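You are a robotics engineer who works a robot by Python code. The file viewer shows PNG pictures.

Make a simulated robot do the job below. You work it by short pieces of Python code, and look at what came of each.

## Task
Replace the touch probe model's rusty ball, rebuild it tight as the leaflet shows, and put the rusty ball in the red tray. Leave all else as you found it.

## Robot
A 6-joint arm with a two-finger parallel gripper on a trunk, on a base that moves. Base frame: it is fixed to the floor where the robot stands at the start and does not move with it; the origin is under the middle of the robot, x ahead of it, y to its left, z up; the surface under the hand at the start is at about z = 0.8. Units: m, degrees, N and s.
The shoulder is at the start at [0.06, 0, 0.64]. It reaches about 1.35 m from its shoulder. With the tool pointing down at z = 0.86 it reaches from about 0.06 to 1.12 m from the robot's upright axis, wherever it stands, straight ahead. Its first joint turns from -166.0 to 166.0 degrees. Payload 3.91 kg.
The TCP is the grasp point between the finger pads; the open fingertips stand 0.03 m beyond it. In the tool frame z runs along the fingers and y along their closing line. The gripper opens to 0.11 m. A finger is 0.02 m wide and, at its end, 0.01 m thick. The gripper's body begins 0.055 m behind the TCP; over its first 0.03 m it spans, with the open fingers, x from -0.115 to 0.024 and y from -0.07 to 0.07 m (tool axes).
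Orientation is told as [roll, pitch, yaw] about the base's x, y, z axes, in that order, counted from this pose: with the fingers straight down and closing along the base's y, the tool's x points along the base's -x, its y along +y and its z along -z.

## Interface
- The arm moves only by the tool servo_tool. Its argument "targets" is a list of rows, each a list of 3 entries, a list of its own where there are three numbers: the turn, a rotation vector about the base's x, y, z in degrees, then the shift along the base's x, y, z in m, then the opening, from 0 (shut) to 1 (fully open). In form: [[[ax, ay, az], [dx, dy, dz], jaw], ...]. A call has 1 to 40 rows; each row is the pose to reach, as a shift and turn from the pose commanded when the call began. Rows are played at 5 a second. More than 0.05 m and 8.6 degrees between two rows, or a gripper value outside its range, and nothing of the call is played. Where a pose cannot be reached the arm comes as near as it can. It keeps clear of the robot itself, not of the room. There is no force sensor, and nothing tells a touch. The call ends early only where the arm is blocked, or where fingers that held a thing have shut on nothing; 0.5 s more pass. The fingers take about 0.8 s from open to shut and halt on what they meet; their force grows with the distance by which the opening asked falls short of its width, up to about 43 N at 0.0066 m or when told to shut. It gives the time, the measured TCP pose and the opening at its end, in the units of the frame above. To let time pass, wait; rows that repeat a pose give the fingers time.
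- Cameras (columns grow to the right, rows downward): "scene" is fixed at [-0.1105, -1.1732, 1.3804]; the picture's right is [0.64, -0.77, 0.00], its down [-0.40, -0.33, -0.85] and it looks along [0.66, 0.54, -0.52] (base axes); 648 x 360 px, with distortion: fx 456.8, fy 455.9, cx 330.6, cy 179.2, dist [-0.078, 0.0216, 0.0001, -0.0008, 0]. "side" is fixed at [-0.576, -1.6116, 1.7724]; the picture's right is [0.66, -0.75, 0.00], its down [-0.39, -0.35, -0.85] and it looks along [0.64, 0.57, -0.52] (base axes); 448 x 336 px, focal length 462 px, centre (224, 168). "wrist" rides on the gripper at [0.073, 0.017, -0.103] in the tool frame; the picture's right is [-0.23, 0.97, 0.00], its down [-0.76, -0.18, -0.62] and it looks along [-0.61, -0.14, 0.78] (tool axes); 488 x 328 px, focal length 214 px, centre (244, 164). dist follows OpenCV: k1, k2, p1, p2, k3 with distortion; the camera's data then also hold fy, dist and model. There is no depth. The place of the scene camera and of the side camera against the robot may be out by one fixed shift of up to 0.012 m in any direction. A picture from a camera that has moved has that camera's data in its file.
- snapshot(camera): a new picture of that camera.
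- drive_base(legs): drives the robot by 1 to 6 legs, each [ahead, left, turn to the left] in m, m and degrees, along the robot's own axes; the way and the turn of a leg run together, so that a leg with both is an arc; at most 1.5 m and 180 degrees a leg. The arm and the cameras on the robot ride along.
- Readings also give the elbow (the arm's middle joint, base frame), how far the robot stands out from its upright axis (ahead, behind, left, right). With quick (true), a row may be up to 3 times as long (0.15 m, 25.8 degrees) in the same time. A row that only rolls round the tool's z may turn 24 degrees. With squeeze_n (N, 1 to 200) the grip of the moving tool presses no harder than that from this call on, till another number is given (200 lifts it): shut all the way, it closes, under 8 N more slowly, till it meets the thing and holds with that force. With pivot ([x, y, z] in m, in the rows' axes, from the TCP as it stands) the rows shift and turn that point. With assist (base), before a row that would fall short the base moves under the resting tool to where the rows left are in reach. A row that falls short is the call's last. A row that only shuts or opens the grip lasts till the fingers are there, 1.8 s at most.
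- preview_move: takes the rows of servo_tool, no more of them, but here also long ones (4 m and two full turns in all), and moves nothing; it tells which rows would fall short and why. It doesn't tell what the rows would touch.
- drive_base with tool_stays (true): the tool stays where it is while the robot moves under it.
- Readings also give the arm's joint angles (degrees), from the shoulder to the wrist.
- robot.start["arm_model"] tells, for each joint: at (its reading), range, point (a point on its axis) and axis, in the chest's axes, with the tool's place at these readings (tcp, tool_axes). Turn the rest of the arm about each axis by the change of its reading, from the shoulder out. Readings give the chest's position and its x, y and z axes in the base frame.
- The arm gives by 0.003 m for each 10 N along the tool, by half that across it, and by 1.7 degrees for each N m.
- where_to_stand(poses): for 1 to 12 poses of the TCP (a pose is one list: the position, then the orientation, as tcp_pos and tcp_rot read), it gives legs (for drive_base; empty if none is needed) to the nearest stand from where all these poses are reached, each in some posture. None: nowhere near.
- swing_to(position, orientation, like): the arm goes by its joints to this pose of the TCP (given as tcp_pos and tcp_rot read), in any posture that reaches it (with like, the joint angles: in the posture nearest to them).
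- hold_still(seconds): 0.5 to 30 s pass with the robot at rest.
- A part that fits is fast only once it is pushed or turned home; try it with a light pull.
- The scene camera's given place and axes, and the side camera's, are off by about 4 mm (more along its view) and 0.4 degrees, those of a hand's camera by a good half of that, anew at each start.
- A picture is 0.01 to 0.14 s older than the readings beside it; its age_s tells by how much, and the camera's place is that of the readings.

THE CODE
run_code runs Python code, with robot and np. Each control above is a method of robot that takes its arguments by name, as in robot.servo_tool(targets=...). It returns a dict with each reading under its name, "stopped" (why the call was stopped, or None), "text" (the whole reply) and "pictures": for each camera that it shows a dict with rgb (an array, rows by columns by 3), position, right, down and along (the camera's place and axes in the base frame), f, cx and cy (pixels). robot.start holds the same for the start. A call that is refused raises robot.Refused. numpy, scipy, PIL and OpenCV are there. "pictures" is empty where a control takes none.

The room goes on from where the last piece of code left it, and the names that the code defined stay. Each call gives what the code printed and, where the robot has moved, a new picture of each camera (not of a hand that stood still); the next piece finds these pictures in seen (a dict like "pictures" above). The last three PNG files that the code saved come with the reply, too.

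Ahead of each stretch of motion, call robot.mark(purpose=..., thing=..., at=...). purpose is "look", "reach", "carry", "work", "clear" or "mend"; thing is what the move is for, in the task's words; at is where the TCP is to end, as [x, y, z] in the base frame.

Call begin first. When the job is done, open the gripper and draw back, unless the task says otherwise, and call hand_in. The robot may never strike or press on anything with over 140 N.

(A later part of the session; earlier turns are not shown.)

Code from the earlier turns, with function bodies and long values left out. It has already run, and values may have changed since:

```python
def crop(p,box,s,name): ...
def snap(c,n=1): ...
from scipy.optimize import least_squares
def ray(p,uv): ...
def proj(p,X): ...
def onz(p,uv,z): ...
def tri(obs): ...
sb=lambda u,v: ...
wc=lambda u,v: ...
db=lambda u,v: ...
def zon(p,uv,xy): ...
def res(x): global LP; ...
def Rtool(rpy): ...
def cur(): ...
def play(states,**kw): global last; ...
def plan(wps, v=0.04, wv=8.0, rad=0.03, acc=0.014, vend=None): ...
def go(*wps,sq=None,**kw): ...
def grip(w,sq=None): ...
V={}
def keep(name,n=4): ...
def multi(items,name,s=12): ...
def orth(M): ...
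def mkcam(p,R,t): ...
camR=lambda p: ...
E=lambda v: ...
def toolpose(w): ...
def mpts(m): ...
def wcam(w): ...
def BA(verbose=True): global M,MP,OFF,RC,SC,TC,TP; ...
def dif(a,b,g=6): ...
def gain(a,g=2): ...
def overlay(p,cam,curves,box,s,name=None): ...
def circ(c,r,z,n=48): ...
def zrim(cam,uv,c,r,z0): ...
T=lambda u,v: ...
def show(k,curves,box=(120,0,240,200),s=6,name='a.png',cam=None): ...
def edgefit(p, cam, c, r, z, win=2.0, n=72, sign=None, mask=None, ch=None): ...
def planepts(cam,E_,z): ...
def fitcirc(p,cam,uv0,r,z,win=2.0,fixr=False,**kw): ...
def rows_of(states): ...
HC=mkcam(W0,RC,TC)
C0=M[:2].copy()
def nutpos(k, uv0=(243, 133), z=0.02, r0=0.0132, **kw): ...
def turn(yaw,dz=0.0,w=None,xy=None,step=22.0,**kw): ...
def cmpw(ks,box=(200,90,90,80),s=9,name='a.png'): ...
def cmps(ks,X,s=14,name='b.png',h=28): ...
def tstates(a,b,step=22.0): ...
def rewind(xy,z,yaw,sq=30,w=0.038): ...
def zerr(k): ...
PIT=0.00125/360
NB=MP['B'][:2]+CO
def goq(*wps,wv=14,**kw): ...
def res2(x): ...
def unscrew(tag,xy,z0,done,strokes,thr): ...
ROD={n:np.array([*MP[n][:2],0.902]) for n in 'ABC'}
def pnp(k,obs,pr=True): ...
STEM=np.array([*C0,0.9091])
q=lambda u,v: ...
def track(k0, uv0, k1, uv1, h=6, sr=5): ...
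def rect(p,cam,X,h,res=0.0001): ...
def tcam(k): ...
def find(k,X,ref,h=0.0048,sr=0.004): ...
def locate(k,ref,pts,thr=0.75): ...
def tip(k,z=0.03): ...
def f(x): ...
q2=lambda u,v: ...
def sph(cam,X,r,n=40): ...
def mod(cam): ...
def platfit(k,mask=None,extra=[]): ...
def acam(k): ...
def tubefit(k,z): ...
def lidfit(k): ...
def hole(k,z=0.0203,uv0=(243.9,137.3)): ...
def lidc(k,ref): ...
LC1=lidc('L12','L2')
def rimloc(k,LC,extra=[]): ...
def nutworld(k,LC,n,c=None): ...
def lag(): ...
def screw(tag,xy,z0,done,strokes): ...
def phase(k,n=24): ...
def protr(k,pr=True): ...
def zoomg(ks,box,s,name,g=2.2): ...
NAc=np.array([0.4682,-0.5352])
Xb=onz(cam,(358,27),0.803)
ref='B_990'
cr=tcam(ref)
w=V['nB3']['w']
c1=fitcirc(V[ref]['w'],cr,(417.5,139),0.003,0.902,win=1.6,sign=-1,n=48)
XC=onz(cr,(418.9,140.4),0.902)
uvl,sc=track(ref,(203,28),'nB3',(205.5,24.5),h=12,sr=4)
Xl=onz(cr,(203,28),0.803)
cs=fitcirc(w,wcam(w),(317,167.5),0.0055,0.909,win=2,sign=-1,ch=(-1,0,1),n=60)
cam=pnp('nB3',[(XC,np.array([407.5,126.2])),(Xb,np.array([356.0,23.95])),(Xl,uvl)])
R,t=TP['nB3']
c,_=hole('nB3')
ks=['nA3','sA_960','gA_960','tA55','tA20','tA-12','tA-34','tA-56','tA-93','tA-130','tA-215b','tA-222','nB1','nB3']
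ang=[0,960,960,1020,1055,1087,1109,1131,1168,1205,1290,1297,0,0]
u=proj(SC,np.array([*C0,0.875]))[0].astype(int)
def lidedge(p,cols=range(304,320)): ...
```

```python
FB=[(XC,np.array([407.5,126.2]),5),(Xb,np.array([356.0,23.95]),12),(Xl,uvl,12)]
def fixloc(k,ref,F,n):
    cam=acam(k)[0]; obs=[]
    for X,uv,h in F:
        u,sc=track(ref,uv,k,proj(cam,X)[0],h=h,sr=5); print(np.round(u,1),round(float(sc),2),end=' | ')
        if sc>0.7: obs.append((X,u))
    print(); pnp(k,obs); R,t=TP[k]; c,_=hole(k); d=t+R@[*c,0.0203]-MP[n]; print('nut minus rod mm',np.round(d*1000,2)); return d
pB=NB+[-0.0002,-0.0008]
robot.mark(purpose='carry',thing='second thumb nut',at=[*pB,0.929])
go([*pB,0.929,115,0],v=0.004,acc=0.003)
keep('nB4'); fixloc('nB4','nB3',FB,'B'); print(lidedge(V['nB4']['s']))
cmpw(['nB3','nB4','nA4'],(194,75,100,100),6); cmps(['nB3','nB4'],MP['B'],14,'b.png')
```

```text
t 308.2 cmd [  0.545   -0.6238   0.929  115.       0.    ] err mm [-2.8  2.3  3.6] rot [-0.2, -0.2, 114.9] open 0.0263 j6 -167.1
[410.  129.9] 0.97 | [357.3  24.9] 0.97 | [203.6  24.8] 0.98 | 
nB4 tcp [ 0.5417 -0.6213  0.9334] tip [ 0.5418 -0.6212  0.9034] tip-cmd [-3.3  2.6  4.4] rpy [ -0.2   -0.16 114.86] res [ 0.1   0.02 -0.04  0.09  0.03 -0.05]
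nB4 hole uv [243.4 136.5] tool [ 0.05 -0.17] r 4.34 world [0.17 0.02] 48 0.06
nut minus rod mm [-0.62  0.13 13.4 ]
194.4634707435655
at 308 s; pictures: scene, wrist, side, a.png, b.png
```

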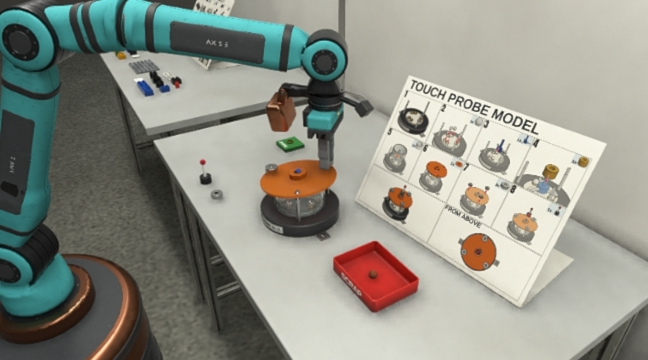

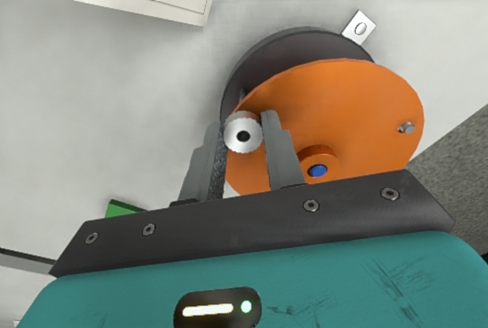

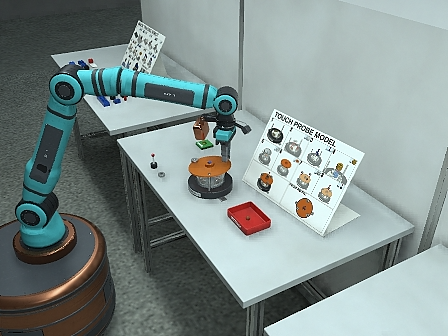

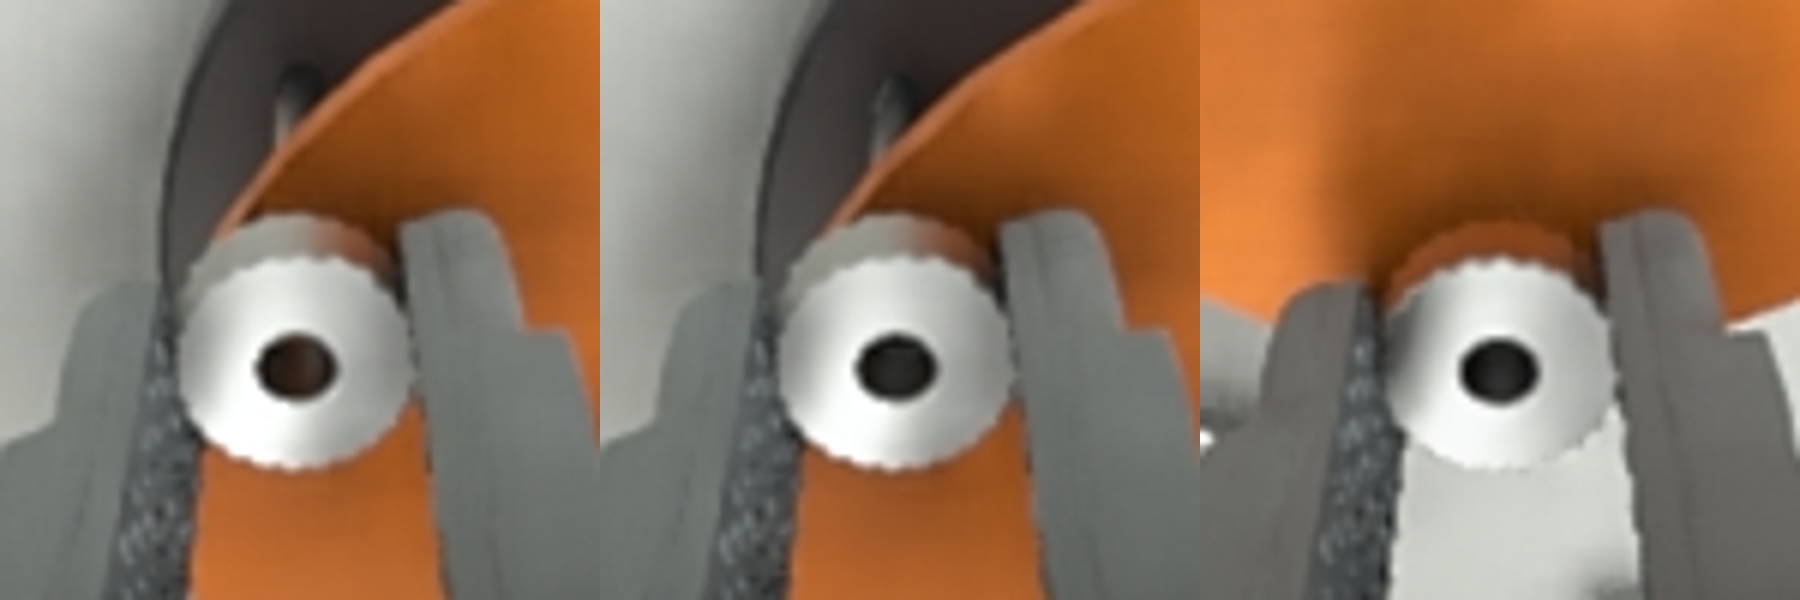

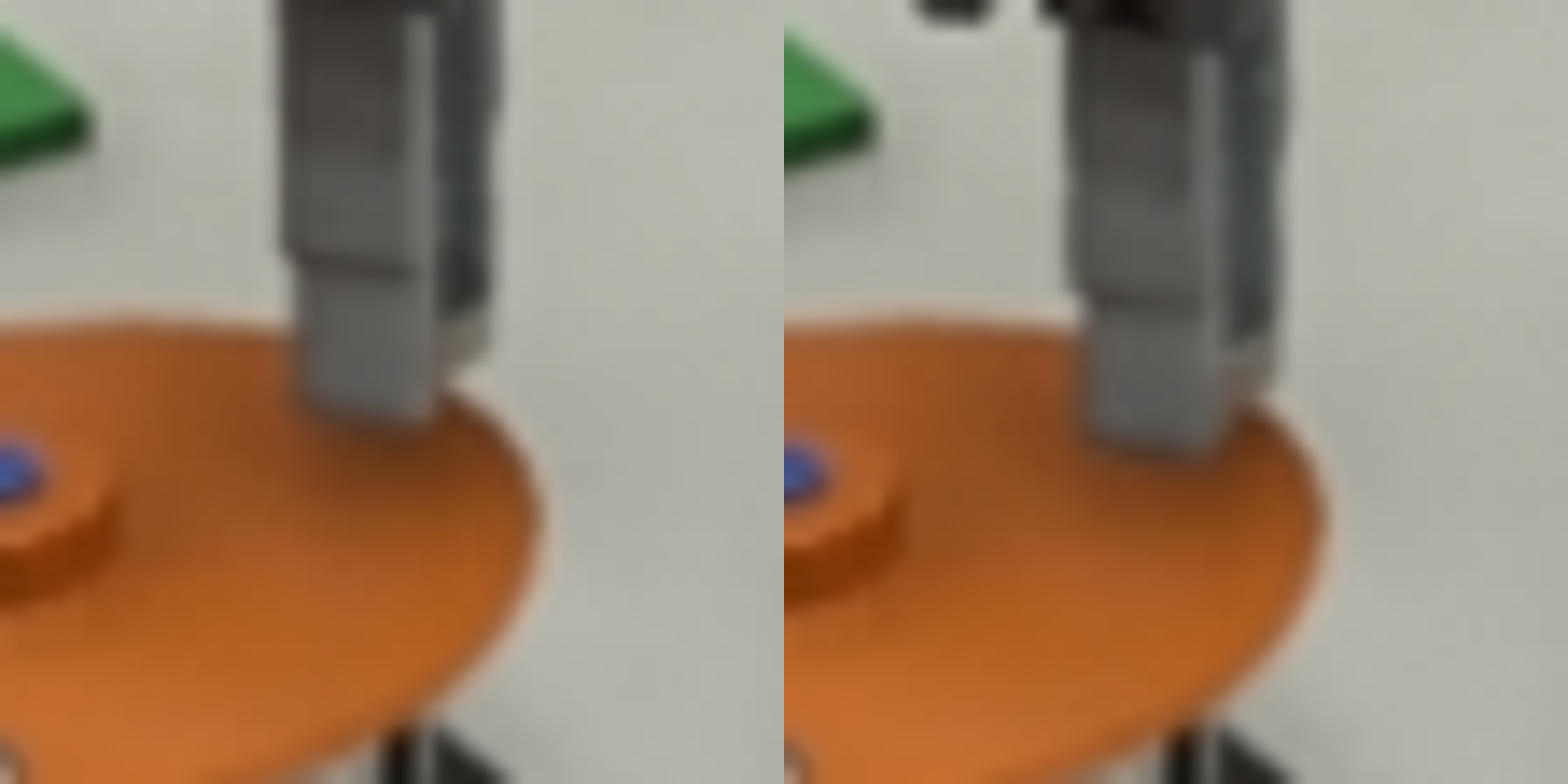

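```python
from scipy.ndimage import map_coordinates
def lid3d(k,x0,cams):
    x=np.array(x0,float); a=np.radians(np.arange(0,360,2.0))
    def pts(x,cam):
        Rl=E([x[3],x[4],0]); n=(Rl@np.c_[np.cos(a),np.sin(a),0*a].T).T; P=x[:3]+0.0788*n
        near=((cam['position']-P)*n).sum(1)>0; P=P-np.outer(near,Rl[:,2])*0.004; return P,n
    for win in (3,2,1.5):
        obs=[]
        for p,cam in cams:
            im=p['rgb'].astype(float); o=(im[...,0]-im[...,2])/(im.sum(2)+30)
            P,n=pts(x,cam); uv=proj(cam,P); tg=np.roll(uv,-1,0)-np.roll(uv,1,0); nn=np.c_[tg[:,1],-tg[:,0]]; nn/=np.linalg.norm(nn,axis=1)[:,None]
            nn*=np.sign(((proj(cam,P+0.001*n)-uv)*nn).sum(1))[:,None]; s=np.arange(-win-1,win+1.01,0.1); I=[];Uv=[]
            for i in range(len(a)):
                q_=uv[i]+s[:,None]*nn[i]-0.5; v=map_coordinates(o,[q_[:,1],q_[:,0]],order=1)
                if v[0]>0.25 and v[-1]<0.1:
                    th=(v[0]+v[-1])/2; j=np.where(v>th)[0].max(); I.append(i); Uv.append(uv[i]+s[j]*nn[i])
            obs.append((cam,np.array(I),np.array(Uv),nn[I]))
        f=lambda x: np.concatenate([((proj(c,pts(x,c)[0][I])-Uv)*nn).sum(1) for c,I,Uv,nn in obs])
        s_=least_squares(f,x,loss='soft_l1',f_scale=0.3,x_scale=[.001,.001,.001,1,1]); x=s_.x
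    nz=E([x[3],x[4],0])[:,2]
    print(k,x,[len(o[1]) for o in obs],np.std(s_.fun).round(2),{n:round(1000*(x[2]-nz[:2]@(MP[n][:2]-x[:2])/nz[2]-0.8875),1) for n in 'ABC'}); return x
lid3d('B_990',[*C0,0.8875,0,0],[(V['B_990']['w'],tcam('B_990')),(V['B_990']['s'],SC)])
for k in ['nB3','nB4']: lid3d(k,[*C0,0.8935,-6.5,-1.3],[(V[k]['w'],tcam(k)),(V[k]['s'],SC)])
```

```text
B_990 [ 0.4788 -0.5998  0.8866  0.3912  0.4589] [69, 161] 0.4 {'A': np.float64(-0.4), 'B': np.float64(-1.6), 'C': np.float64(-0.8)}
nB3 [ 0.4783 -0.5989  0.8927 -6.3072 -0.272 ] [96, 166] 0.43 {'A': np.float64(-2.0), 'B': np.float64(8.0), 'C': np.float64(10.0)}
nB4 [ 0.4783 -0.599   0.8928 -6.4289 -0.3574] [90, 166] 0.45 {'A': np.float64(-2.2), 'B': np.float64(8.2), 'C': np.float64(10.1)}
at 308 s; pictures: none, as the robot has not moved
```

```python
for k in ['B_330','B_660','B_990']:
    cam=acam(k)[0]; obs=[]
    for X,uv,h in [(XC,np.array([418.9,140.4]),7),(Xb,proj(cr,Xb)[0],12),(Xl,np.array([203,28.]),12)]:
        u_,sc=track('B_990',uv,k,proj(cam,X)[0],h=h,sr=5); obs.append((X,u_))
    cam=pnp(k,obs)
    ct,rt,uvt,n,e=fitcirc(V[k]['w'],cam,(244,138.2),0.0030,0.902,win=1.6,sign=-1,n=48); print(k,'stud',np.round((ct-MP['B'][:2])*1000,2),rt,uvt,n)
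R,t=TP['nB4']; print('stud top in tool now',R.T@(np.array([*ct,0.902])-t))
for k in ['nA2','nB2']: print(k,V[k]['w']['tcp'])
zoomg(['nB3','nB4','nA4'],(219,78,50,82),11,'a.png',1.5)
for k in ['nA3','nA4','nB3','nB4']: print(k,fitcirc(V[k]['w'],HC,(244,137),0.0133,0.0203,win=2,sign=-1,ch=(0,0,1),n=180))
```

```text
B_330 tcp [ 0.5421 -0.6217  0.9211] tip [ 0.5421 -0.6216  0.8911] tip-cmd [-3.1  1.4  1.5] rpy [ -0.1   -0.06 115.2 ] res [ 0.05  0.01 -0.12  0.07  0.07 -0.06]
B_330 stud [-0.61  0.38] 0.0030813796357929742 [243.7784 138.3149] 48
B_660 tcp [ 0.5418 -0.6216  0.922 ] tip [ 0.5418 -0.6215  0.892 ] tip-cmd [-3.4  1.5 -0.8] rpy [ -0.07  -0.05 115.  ] res [ 0.05  0.01  0.01  0.06 -0.   -0.01]
B_660 stud [-0.96  0.6 ] 0.0031045173489015403 [243.8087 137.7715] 48
B_990 tcp [ 0.5422 -0.6222  0.9227] tip [ 0.5423 -0.6222  0.8927] tip-cmd [-2.9  0.8 -1.2] rpy [ -0.15   0.17 115.26] res [ 0.02 -0.    0.04 -0.   -0.   -0.  ]
B_990 stud [-0.76  0.74] 0.0031358530602235094 [243.9663 138.2767] 48
stud top in tool now [-0.0005 -0.0003  0.0314]
nA2 [ 0.4601 -0.4185  0.8329]
nB2 [ 0.5124 -0.4341  0.8312]
nA3 (array([-0.0001, -0.0002]), np.float64(0.01323384992419166), array([243.3624, 136.611 ]), 145, np.float64(0.1890773086566759))
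nA4 (array([-0.    , -0.0002]), np.float64(0.013243354718549278), array([243.3006, 136.5947]), 149, np.float64(0.17487938763982927))
nB3 (array([-0.0001, -0.0003]), np.float64(0.013269485316073021), array([243.2906, 136.7203]), 177, np.float64(0.16323500179561168))
nB4 (array([-0.0001, -0.0002]), np.float64(0.013279625020644096), array([243.3211, 136.7194]), 177, np.float64(0.16590869822902776))
at 308 s; pictures: a.png
```

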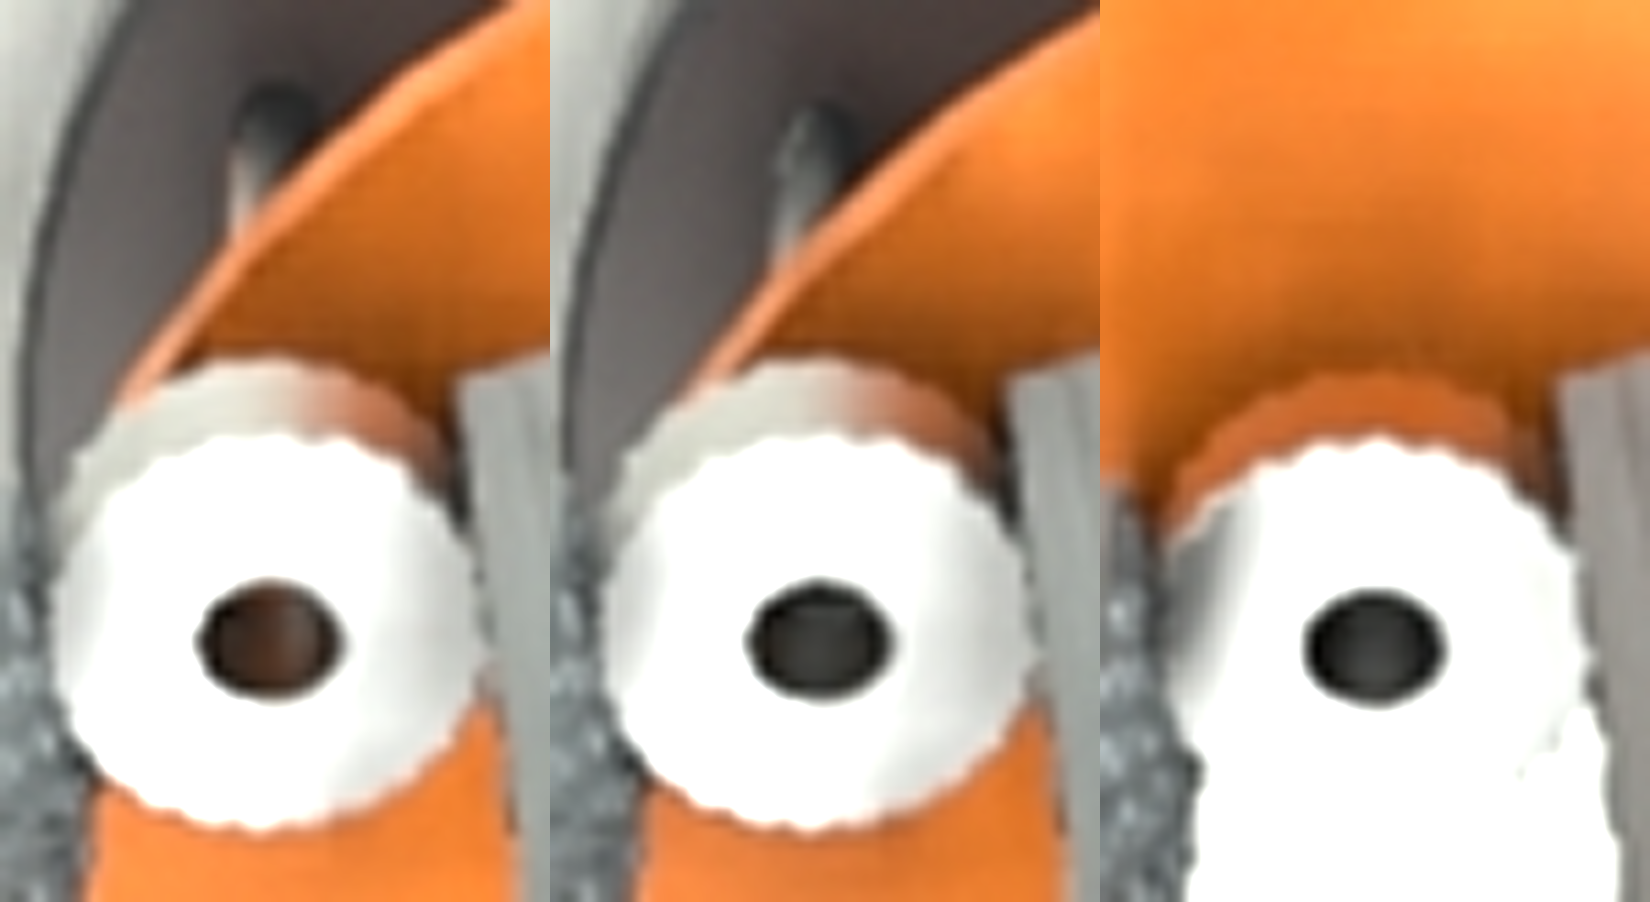

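```python
pB=pB+[-0.0003,0.0011]
go([*pB,0.9287,115,0],v=0.001,acc=0.001)
keep('nB5'); fixloc('nB5','nB3',FB,'B'); print(lidedge(V['nB5']['s']))
R,t=TP['nB5']; SB=np.array([*ct,0.902]); print('stud top in tool now',R.T@(SB-t))
zoomg(['nB4','nB5'],(219,78,50,82),11,'a.png',1.5)
```

```text
t 308.9 cmd [  0.5447  -0.6227   0.9287 115.       0.    ] err mm [-1.6  1.7  2.4] rot [-0.2, -0.2, 114.9] open 0.0263 j6 -167.1
[411.7 131.2] 0.97 | [358.2  24.9] 0.96 | [203.3  24.9] 0.98 | 
nB5 tcp [ 0.5418 -0.6213  0.9314] tip [ 0.5418 -0.6212  0.9014] tip-cmd [-2.9  1.5  2.7] rpy [ -0.15  -0.24 114.87] res [ 0.16 -0.   -0.1   0.12  0.01 -0.08]
nB5 hole uv [243.4 136.5] tool [ 0.05 -0.18] r 4.35 world [0.18 0.03] 48 0.05
nut minus rod mm [-0.53  0.18 11.39]
194.46215987232358
stud top in tool now [-0.0005 -0.0002  0.0294]
at 309 s; pictures: scene, wrist, side, a.png
```

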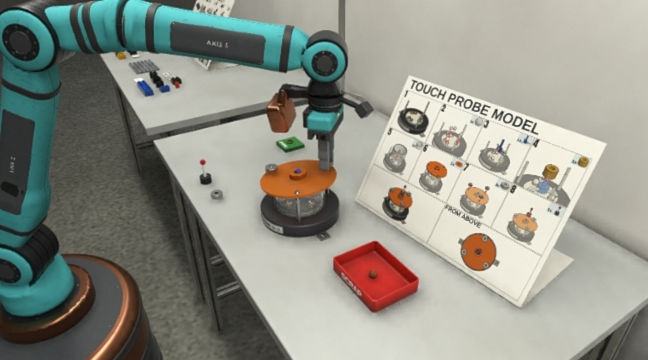

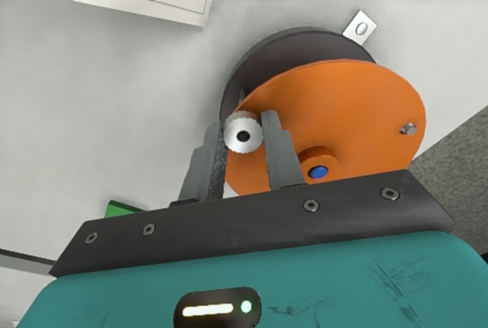

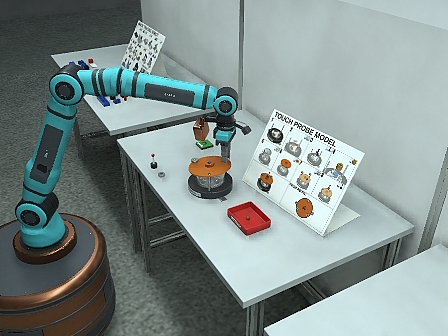

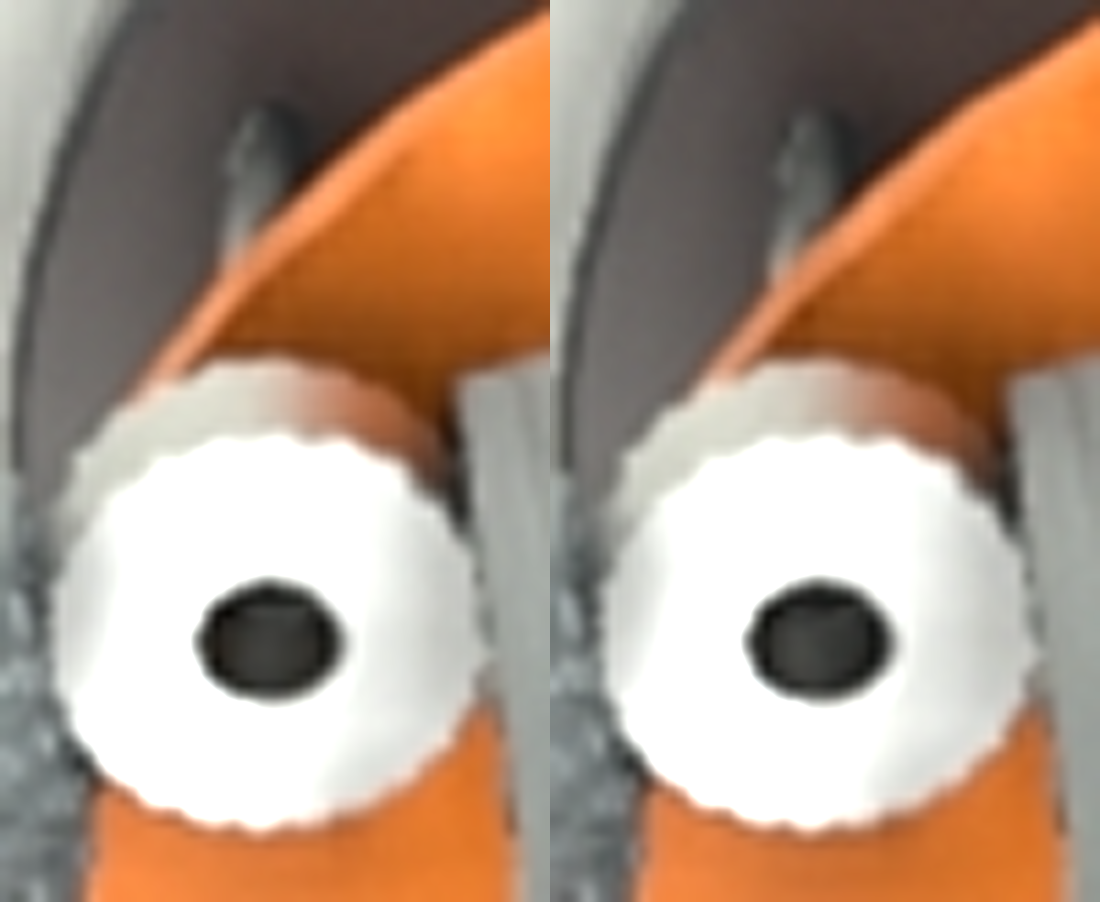

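```python
robot.mark(purpose='mend',thing='first thumb nut',at=[*NAc,0.9185])
grip(0.04)
keep('nB6'); zoomg(['nB5','nB6'],(204,98,80,72),11,'a.png',1.2); cmps(['nB5','nB6'],MP['B'],14,'b.png')
```

```text
t 309.5 cmd [  0.5447  -0.6227   0.9287 115.       0.04  ] err mm [-1.4  1.6  2.4] rot [-0.2, 0.2, 114.9] open 0.0403 j6 -167.1
at 310 s; pictures: scene, wrist, side, a.png, b.png
```

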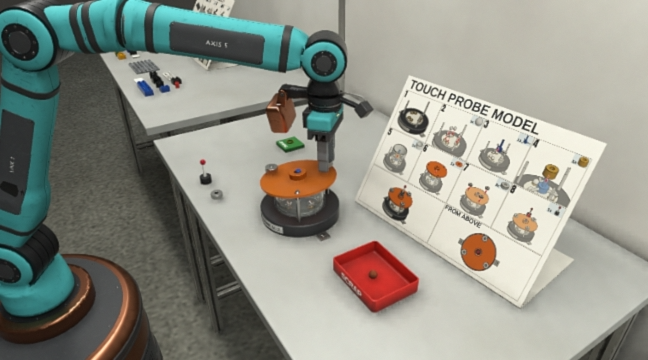

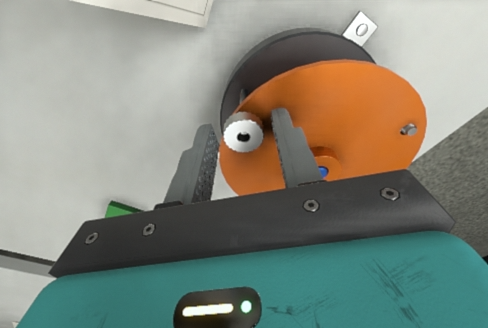

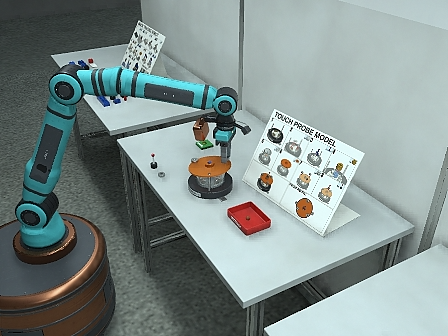

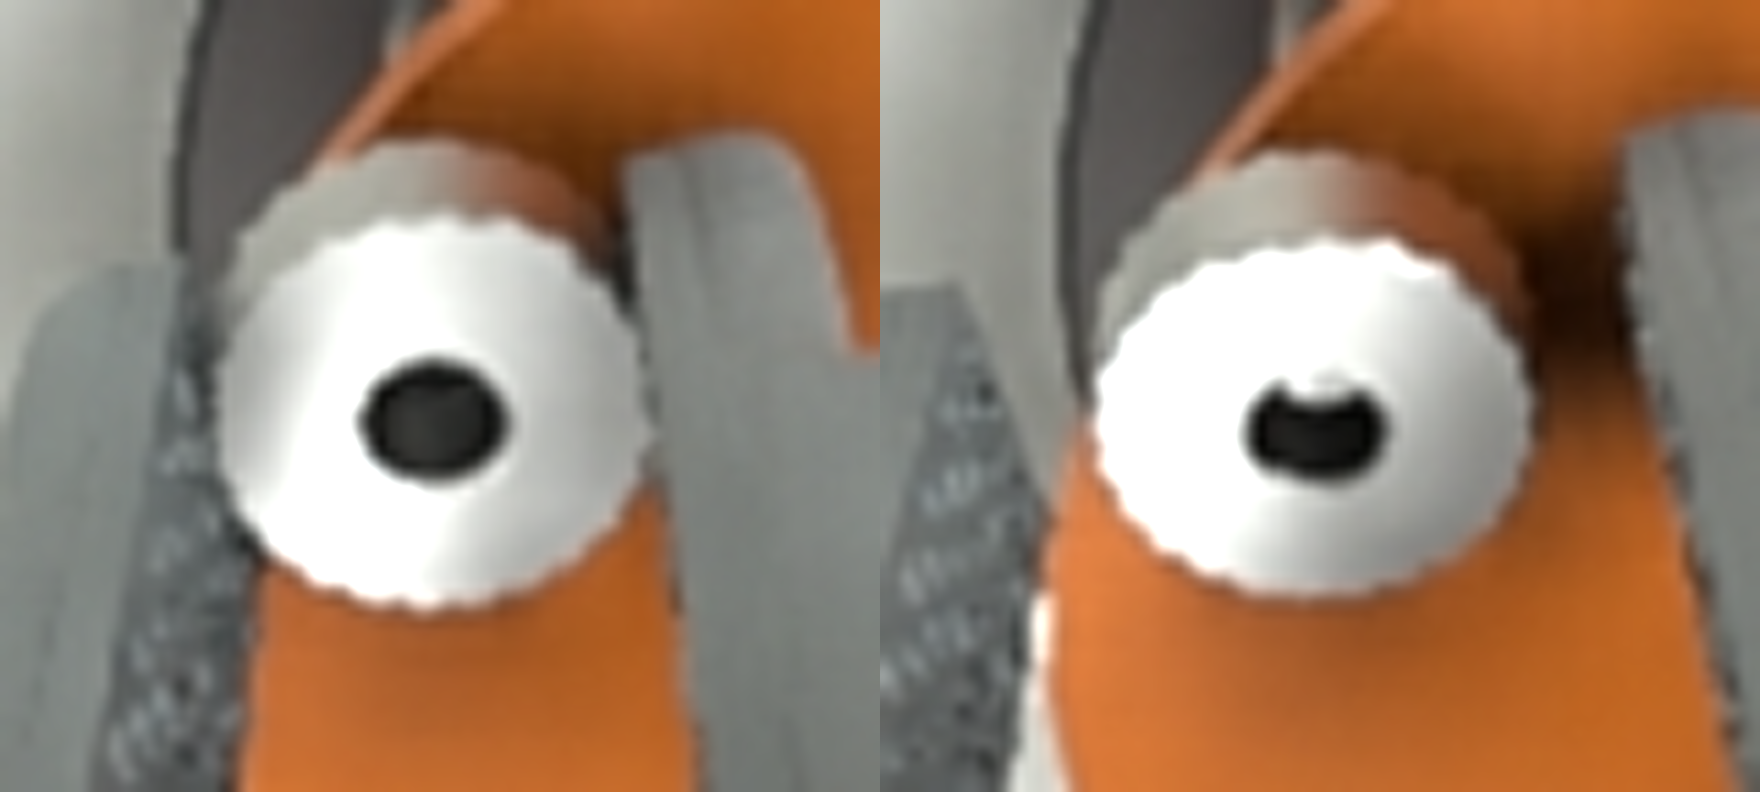

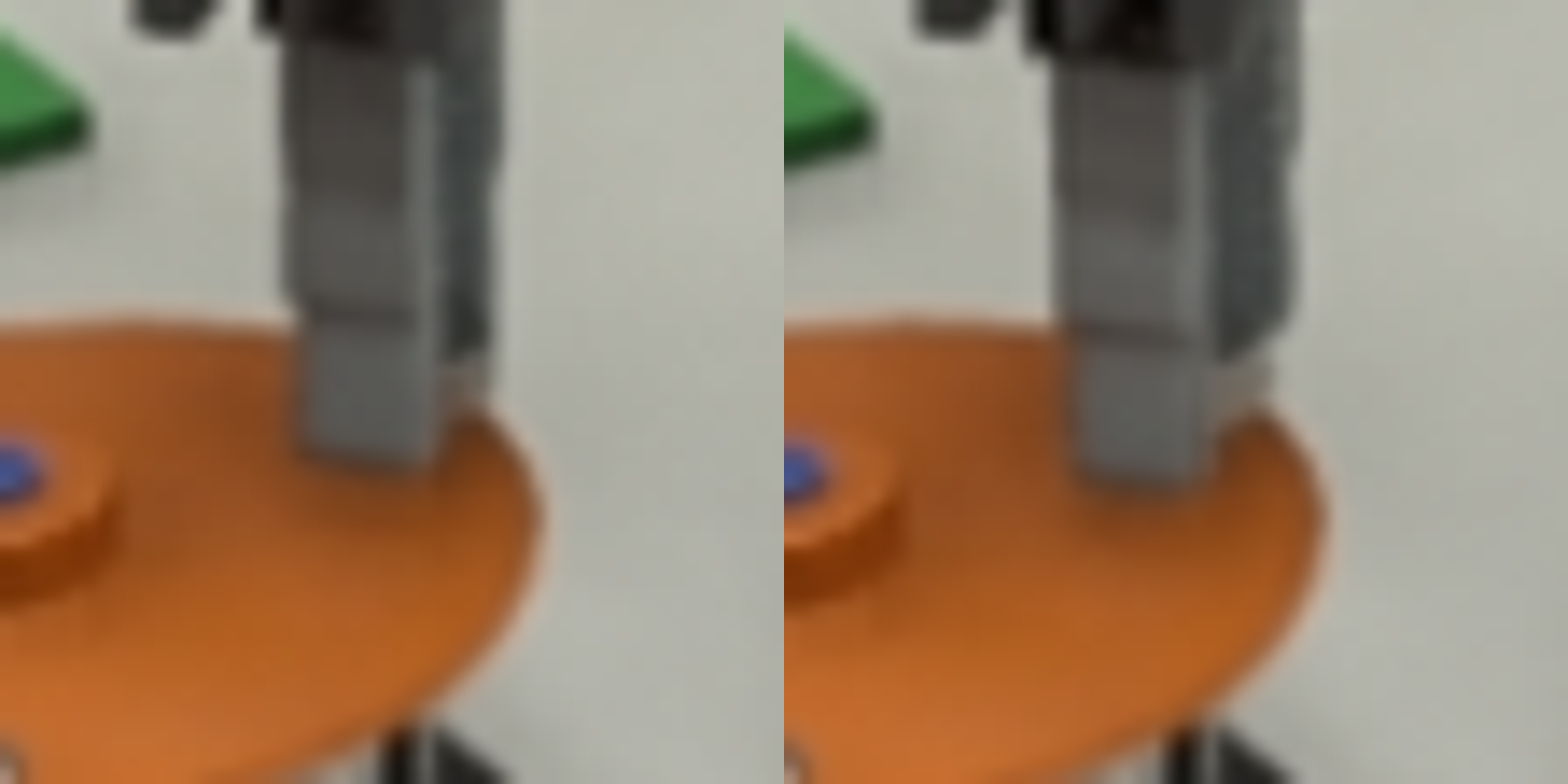

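```python
goq([*pB,0.956,113,0.042],[*NAc,0.956,-87,0.042],[*NAc,0.9183,-91,0.042],wv=16,vend=0.006,rad=0.012)
keep('mA1'); zerr('mA1'); print(lidedge(V['mA1']['s']))
print(fitcirc(V['mA1']['w'],HC,(244,137),0.0133,0.0213,win=3,sign=-1,ch=(0,0,1),n=180))
cmpw(['tA-93','mA1'],(194,85,100,100),7); cmps(['nB3','mA1'],np.array([*C0,0.86]),9,'b.png',h=50)
```

```text
t 313.8 cmd [  0.4682  -0.5352   0.9183 -91.       0.042 ] err mm [-3.4  0.7  2.5] rot [0.2, 0.0, -91.1] open 0.0403 j6 38.1
mA1 tcp [ 0.4652 -0.5343  0.9208] err [-3.   0.9  2.5]
194.47232386658422
(array([ 0.0007, -0.0004]), np.float64(0.013256225432581786), array([242.8638, 134.9667]), 180, np.float64(0.1131067316556978))
at 314 s; pictures: scene, wrist, side, a.png, b.png
```

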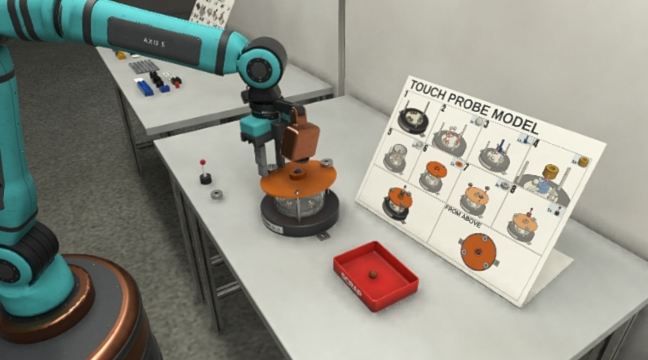

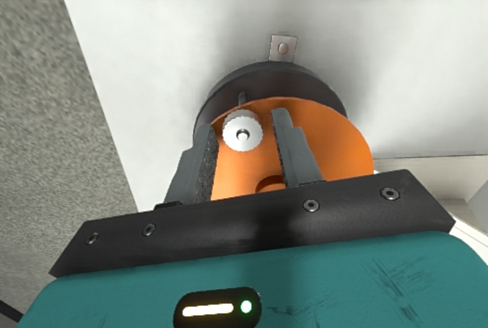

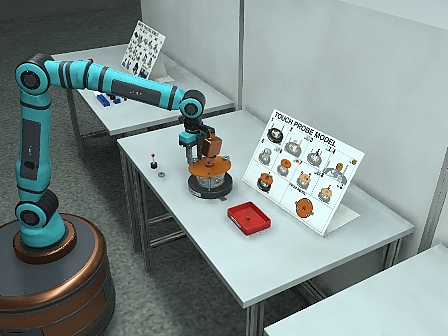

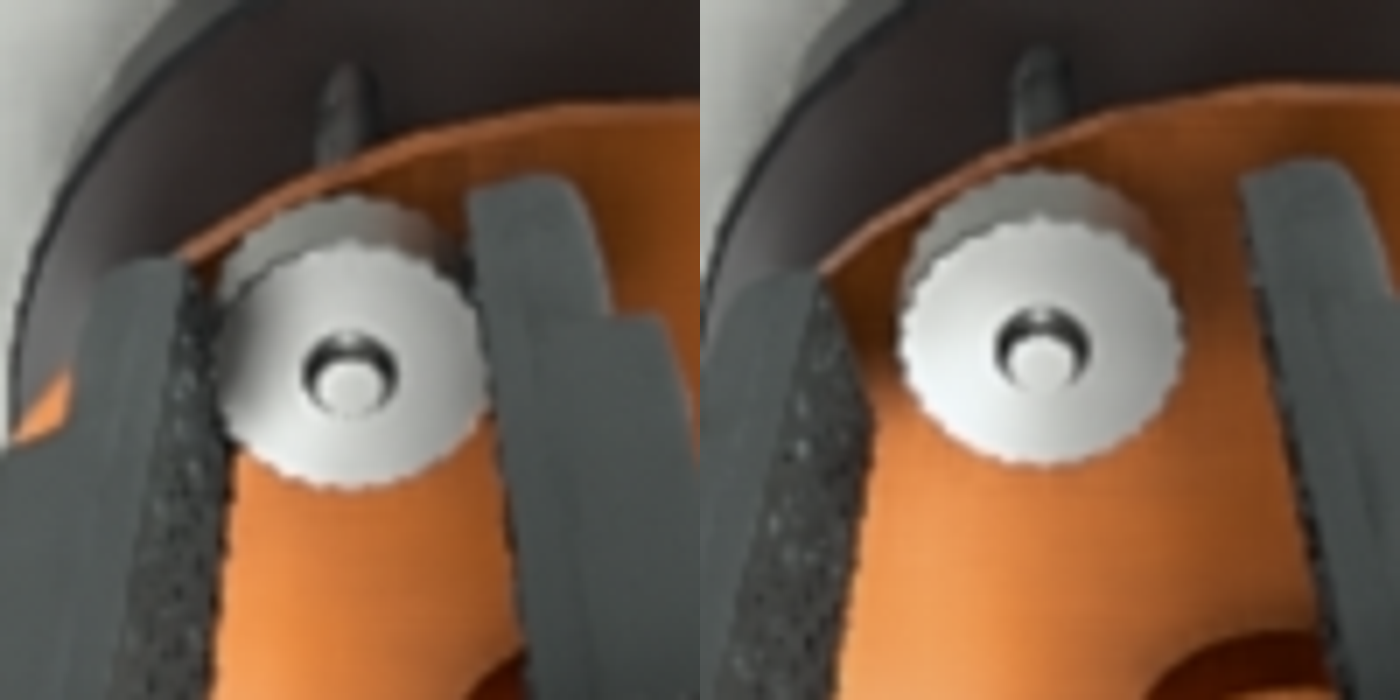

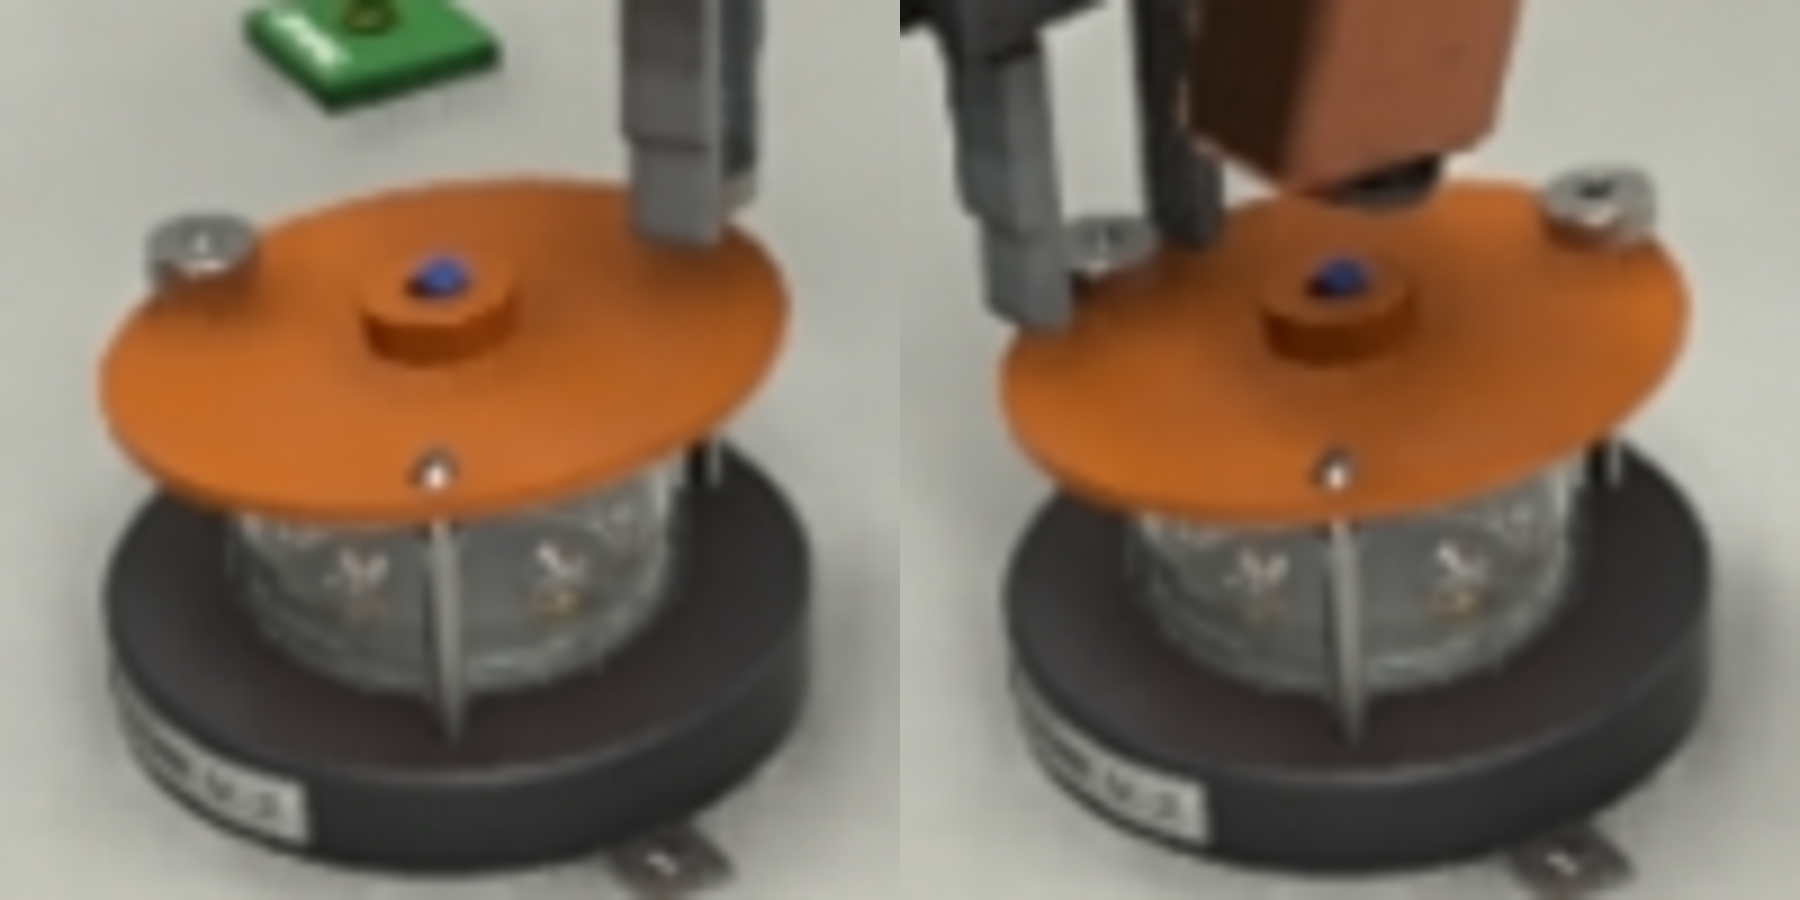

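```python
pA=NAc+[0.0003,0.0005]
play([[*pA,0.918,-91,0]],squeeze_n=40)
turn(100,191*PIT,step=15)
keep('mA2'); zerr('mA2'); print(lidedge(V['mA2']['s']),lag())
cmps(['A3','mA2'],np.array([*C0,0.86]),9,'b.png',h=50)
```

```text
t 314.3 cmd [  0.4685  -0.5347   0.918  -91.       0.    ] err mm [-4.   0.2  2.7] rot [0.2, 0.1, -91.1] open 0.0262 j6 38.1
t 317.7 cmd [  0.4685  -0.5347   0.9187 100.       0.    ] err mm [-3.5  2.5  2.7] rot [-0.2, -0.4, 100.2] open 0.0261 j6 -153.0
mA2 tcp [ 0.4651 -0.5318  0.9212] err [-3.4  2.9  2.6]
199.98854454421786 0.2
at 318 s; pictures: scene, wrist, side, b.png
```

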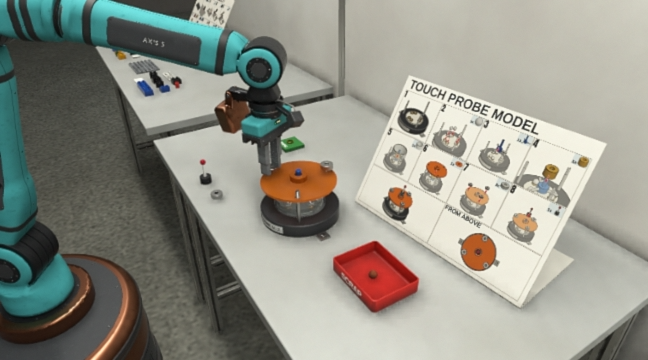

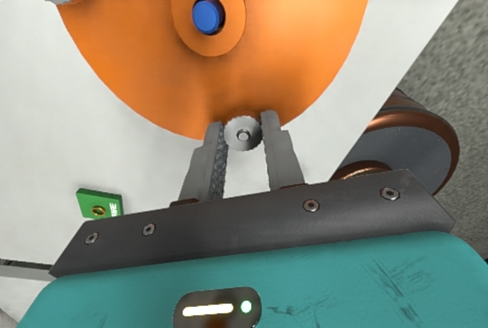

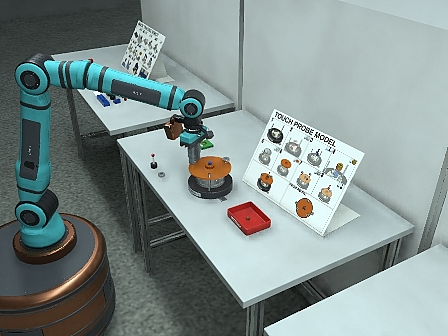

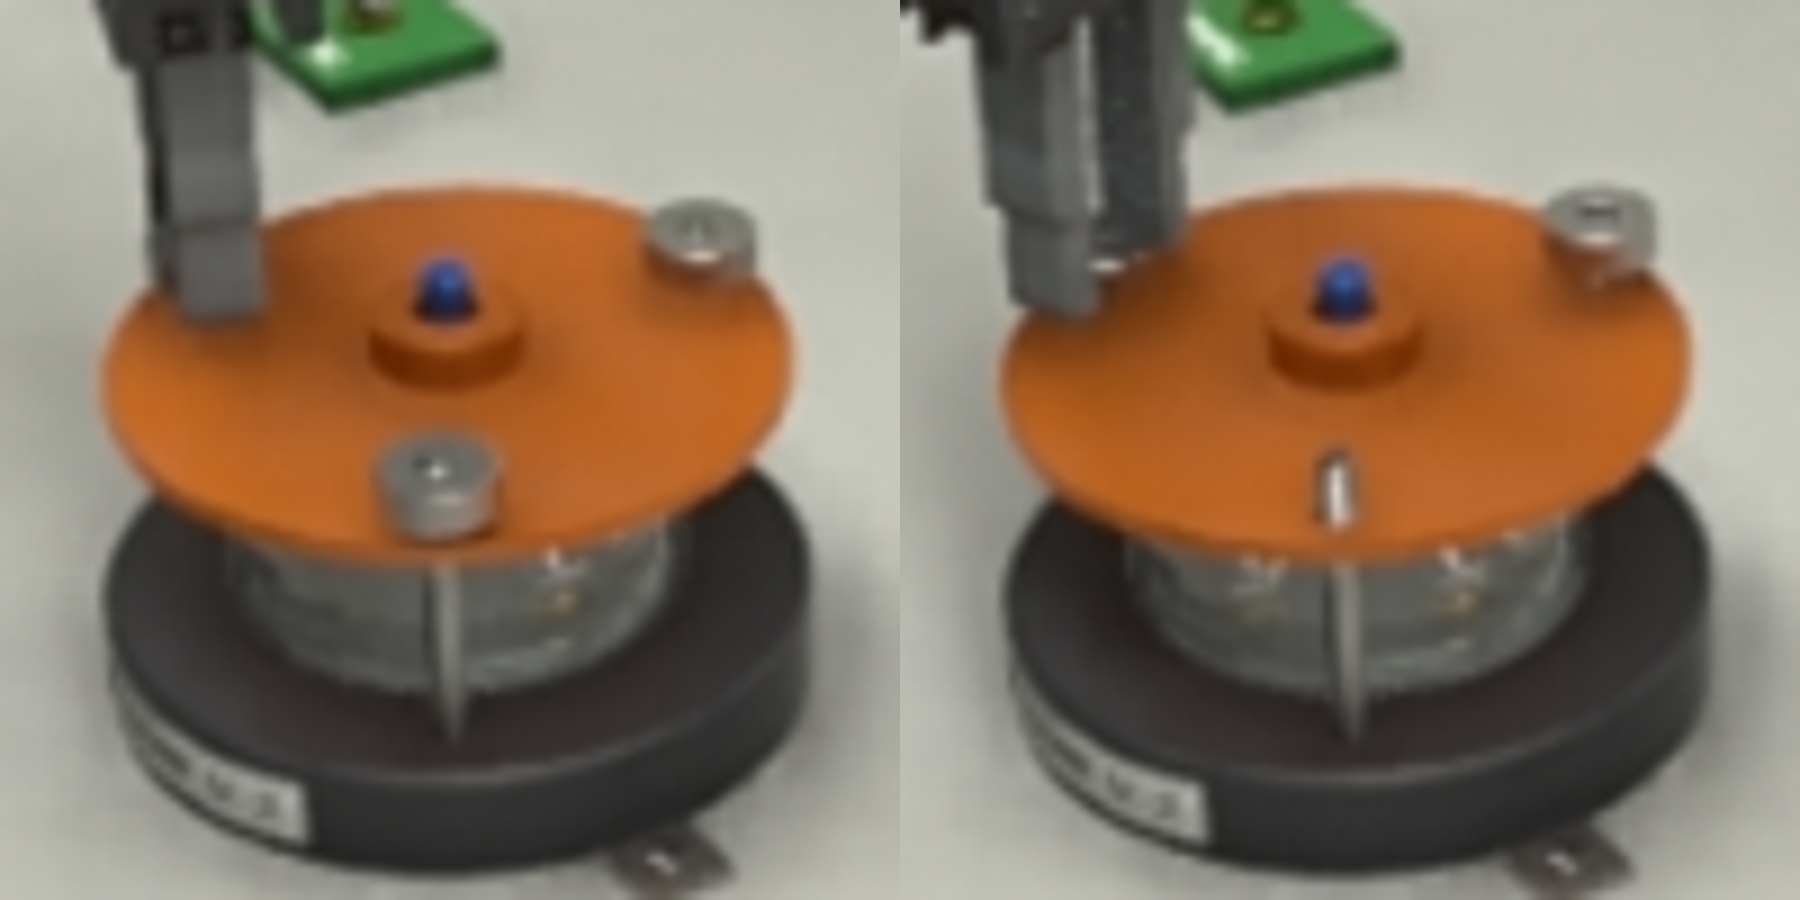

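```python
robot.mark(purpose='reach',thing='second thumb nut',at=[*NB,0.9212])
grip(0.04)
go([*pA,0.95,102,0.04],[*NB,0.95,114,0.04],[*NB,0.9212,115,0.04],vend=0.006,rad=0.012)
keep('nB7'); zerr('nB7'); print(lidedge(V['nB7']['s']))
print(fitcirc(V['nB7']['w'],HC,(244,137),0.0133,0.0203,win=3,sign=-1,ch=(0,0,1),n=180)); 
cmpw(['nA5','nB7'],(194,85,100,100),7)
```

```text
t 318.4 cmd [  0.4685  -0.5347   0.9187 100.       0.04  ] err mm [-1.2  0.1  2.2] rot [-0.4, 0.0, 100.1] open 0.0403 j6 -153.1
t 320.7 cmd [  0.5452  -0.623    0.9212 115.       0.04  ] err mm [-2.7 -0.   4.1] rot [0.1, -0.2, 114.8] open 0.0403 j6 -166.9
nB7 tcp [ 0.5432 -0.622   0.9245] err [-2.   0.9  3.3]
200.04432089185252
(array([-0.0006,  0.0005]), np.float64(0.013320937527497185), array([244.5646, 137.0369]), 179, np.float64(0.117482968219099))
at 321 s; pictures: scene, wrist, side, a.png
```

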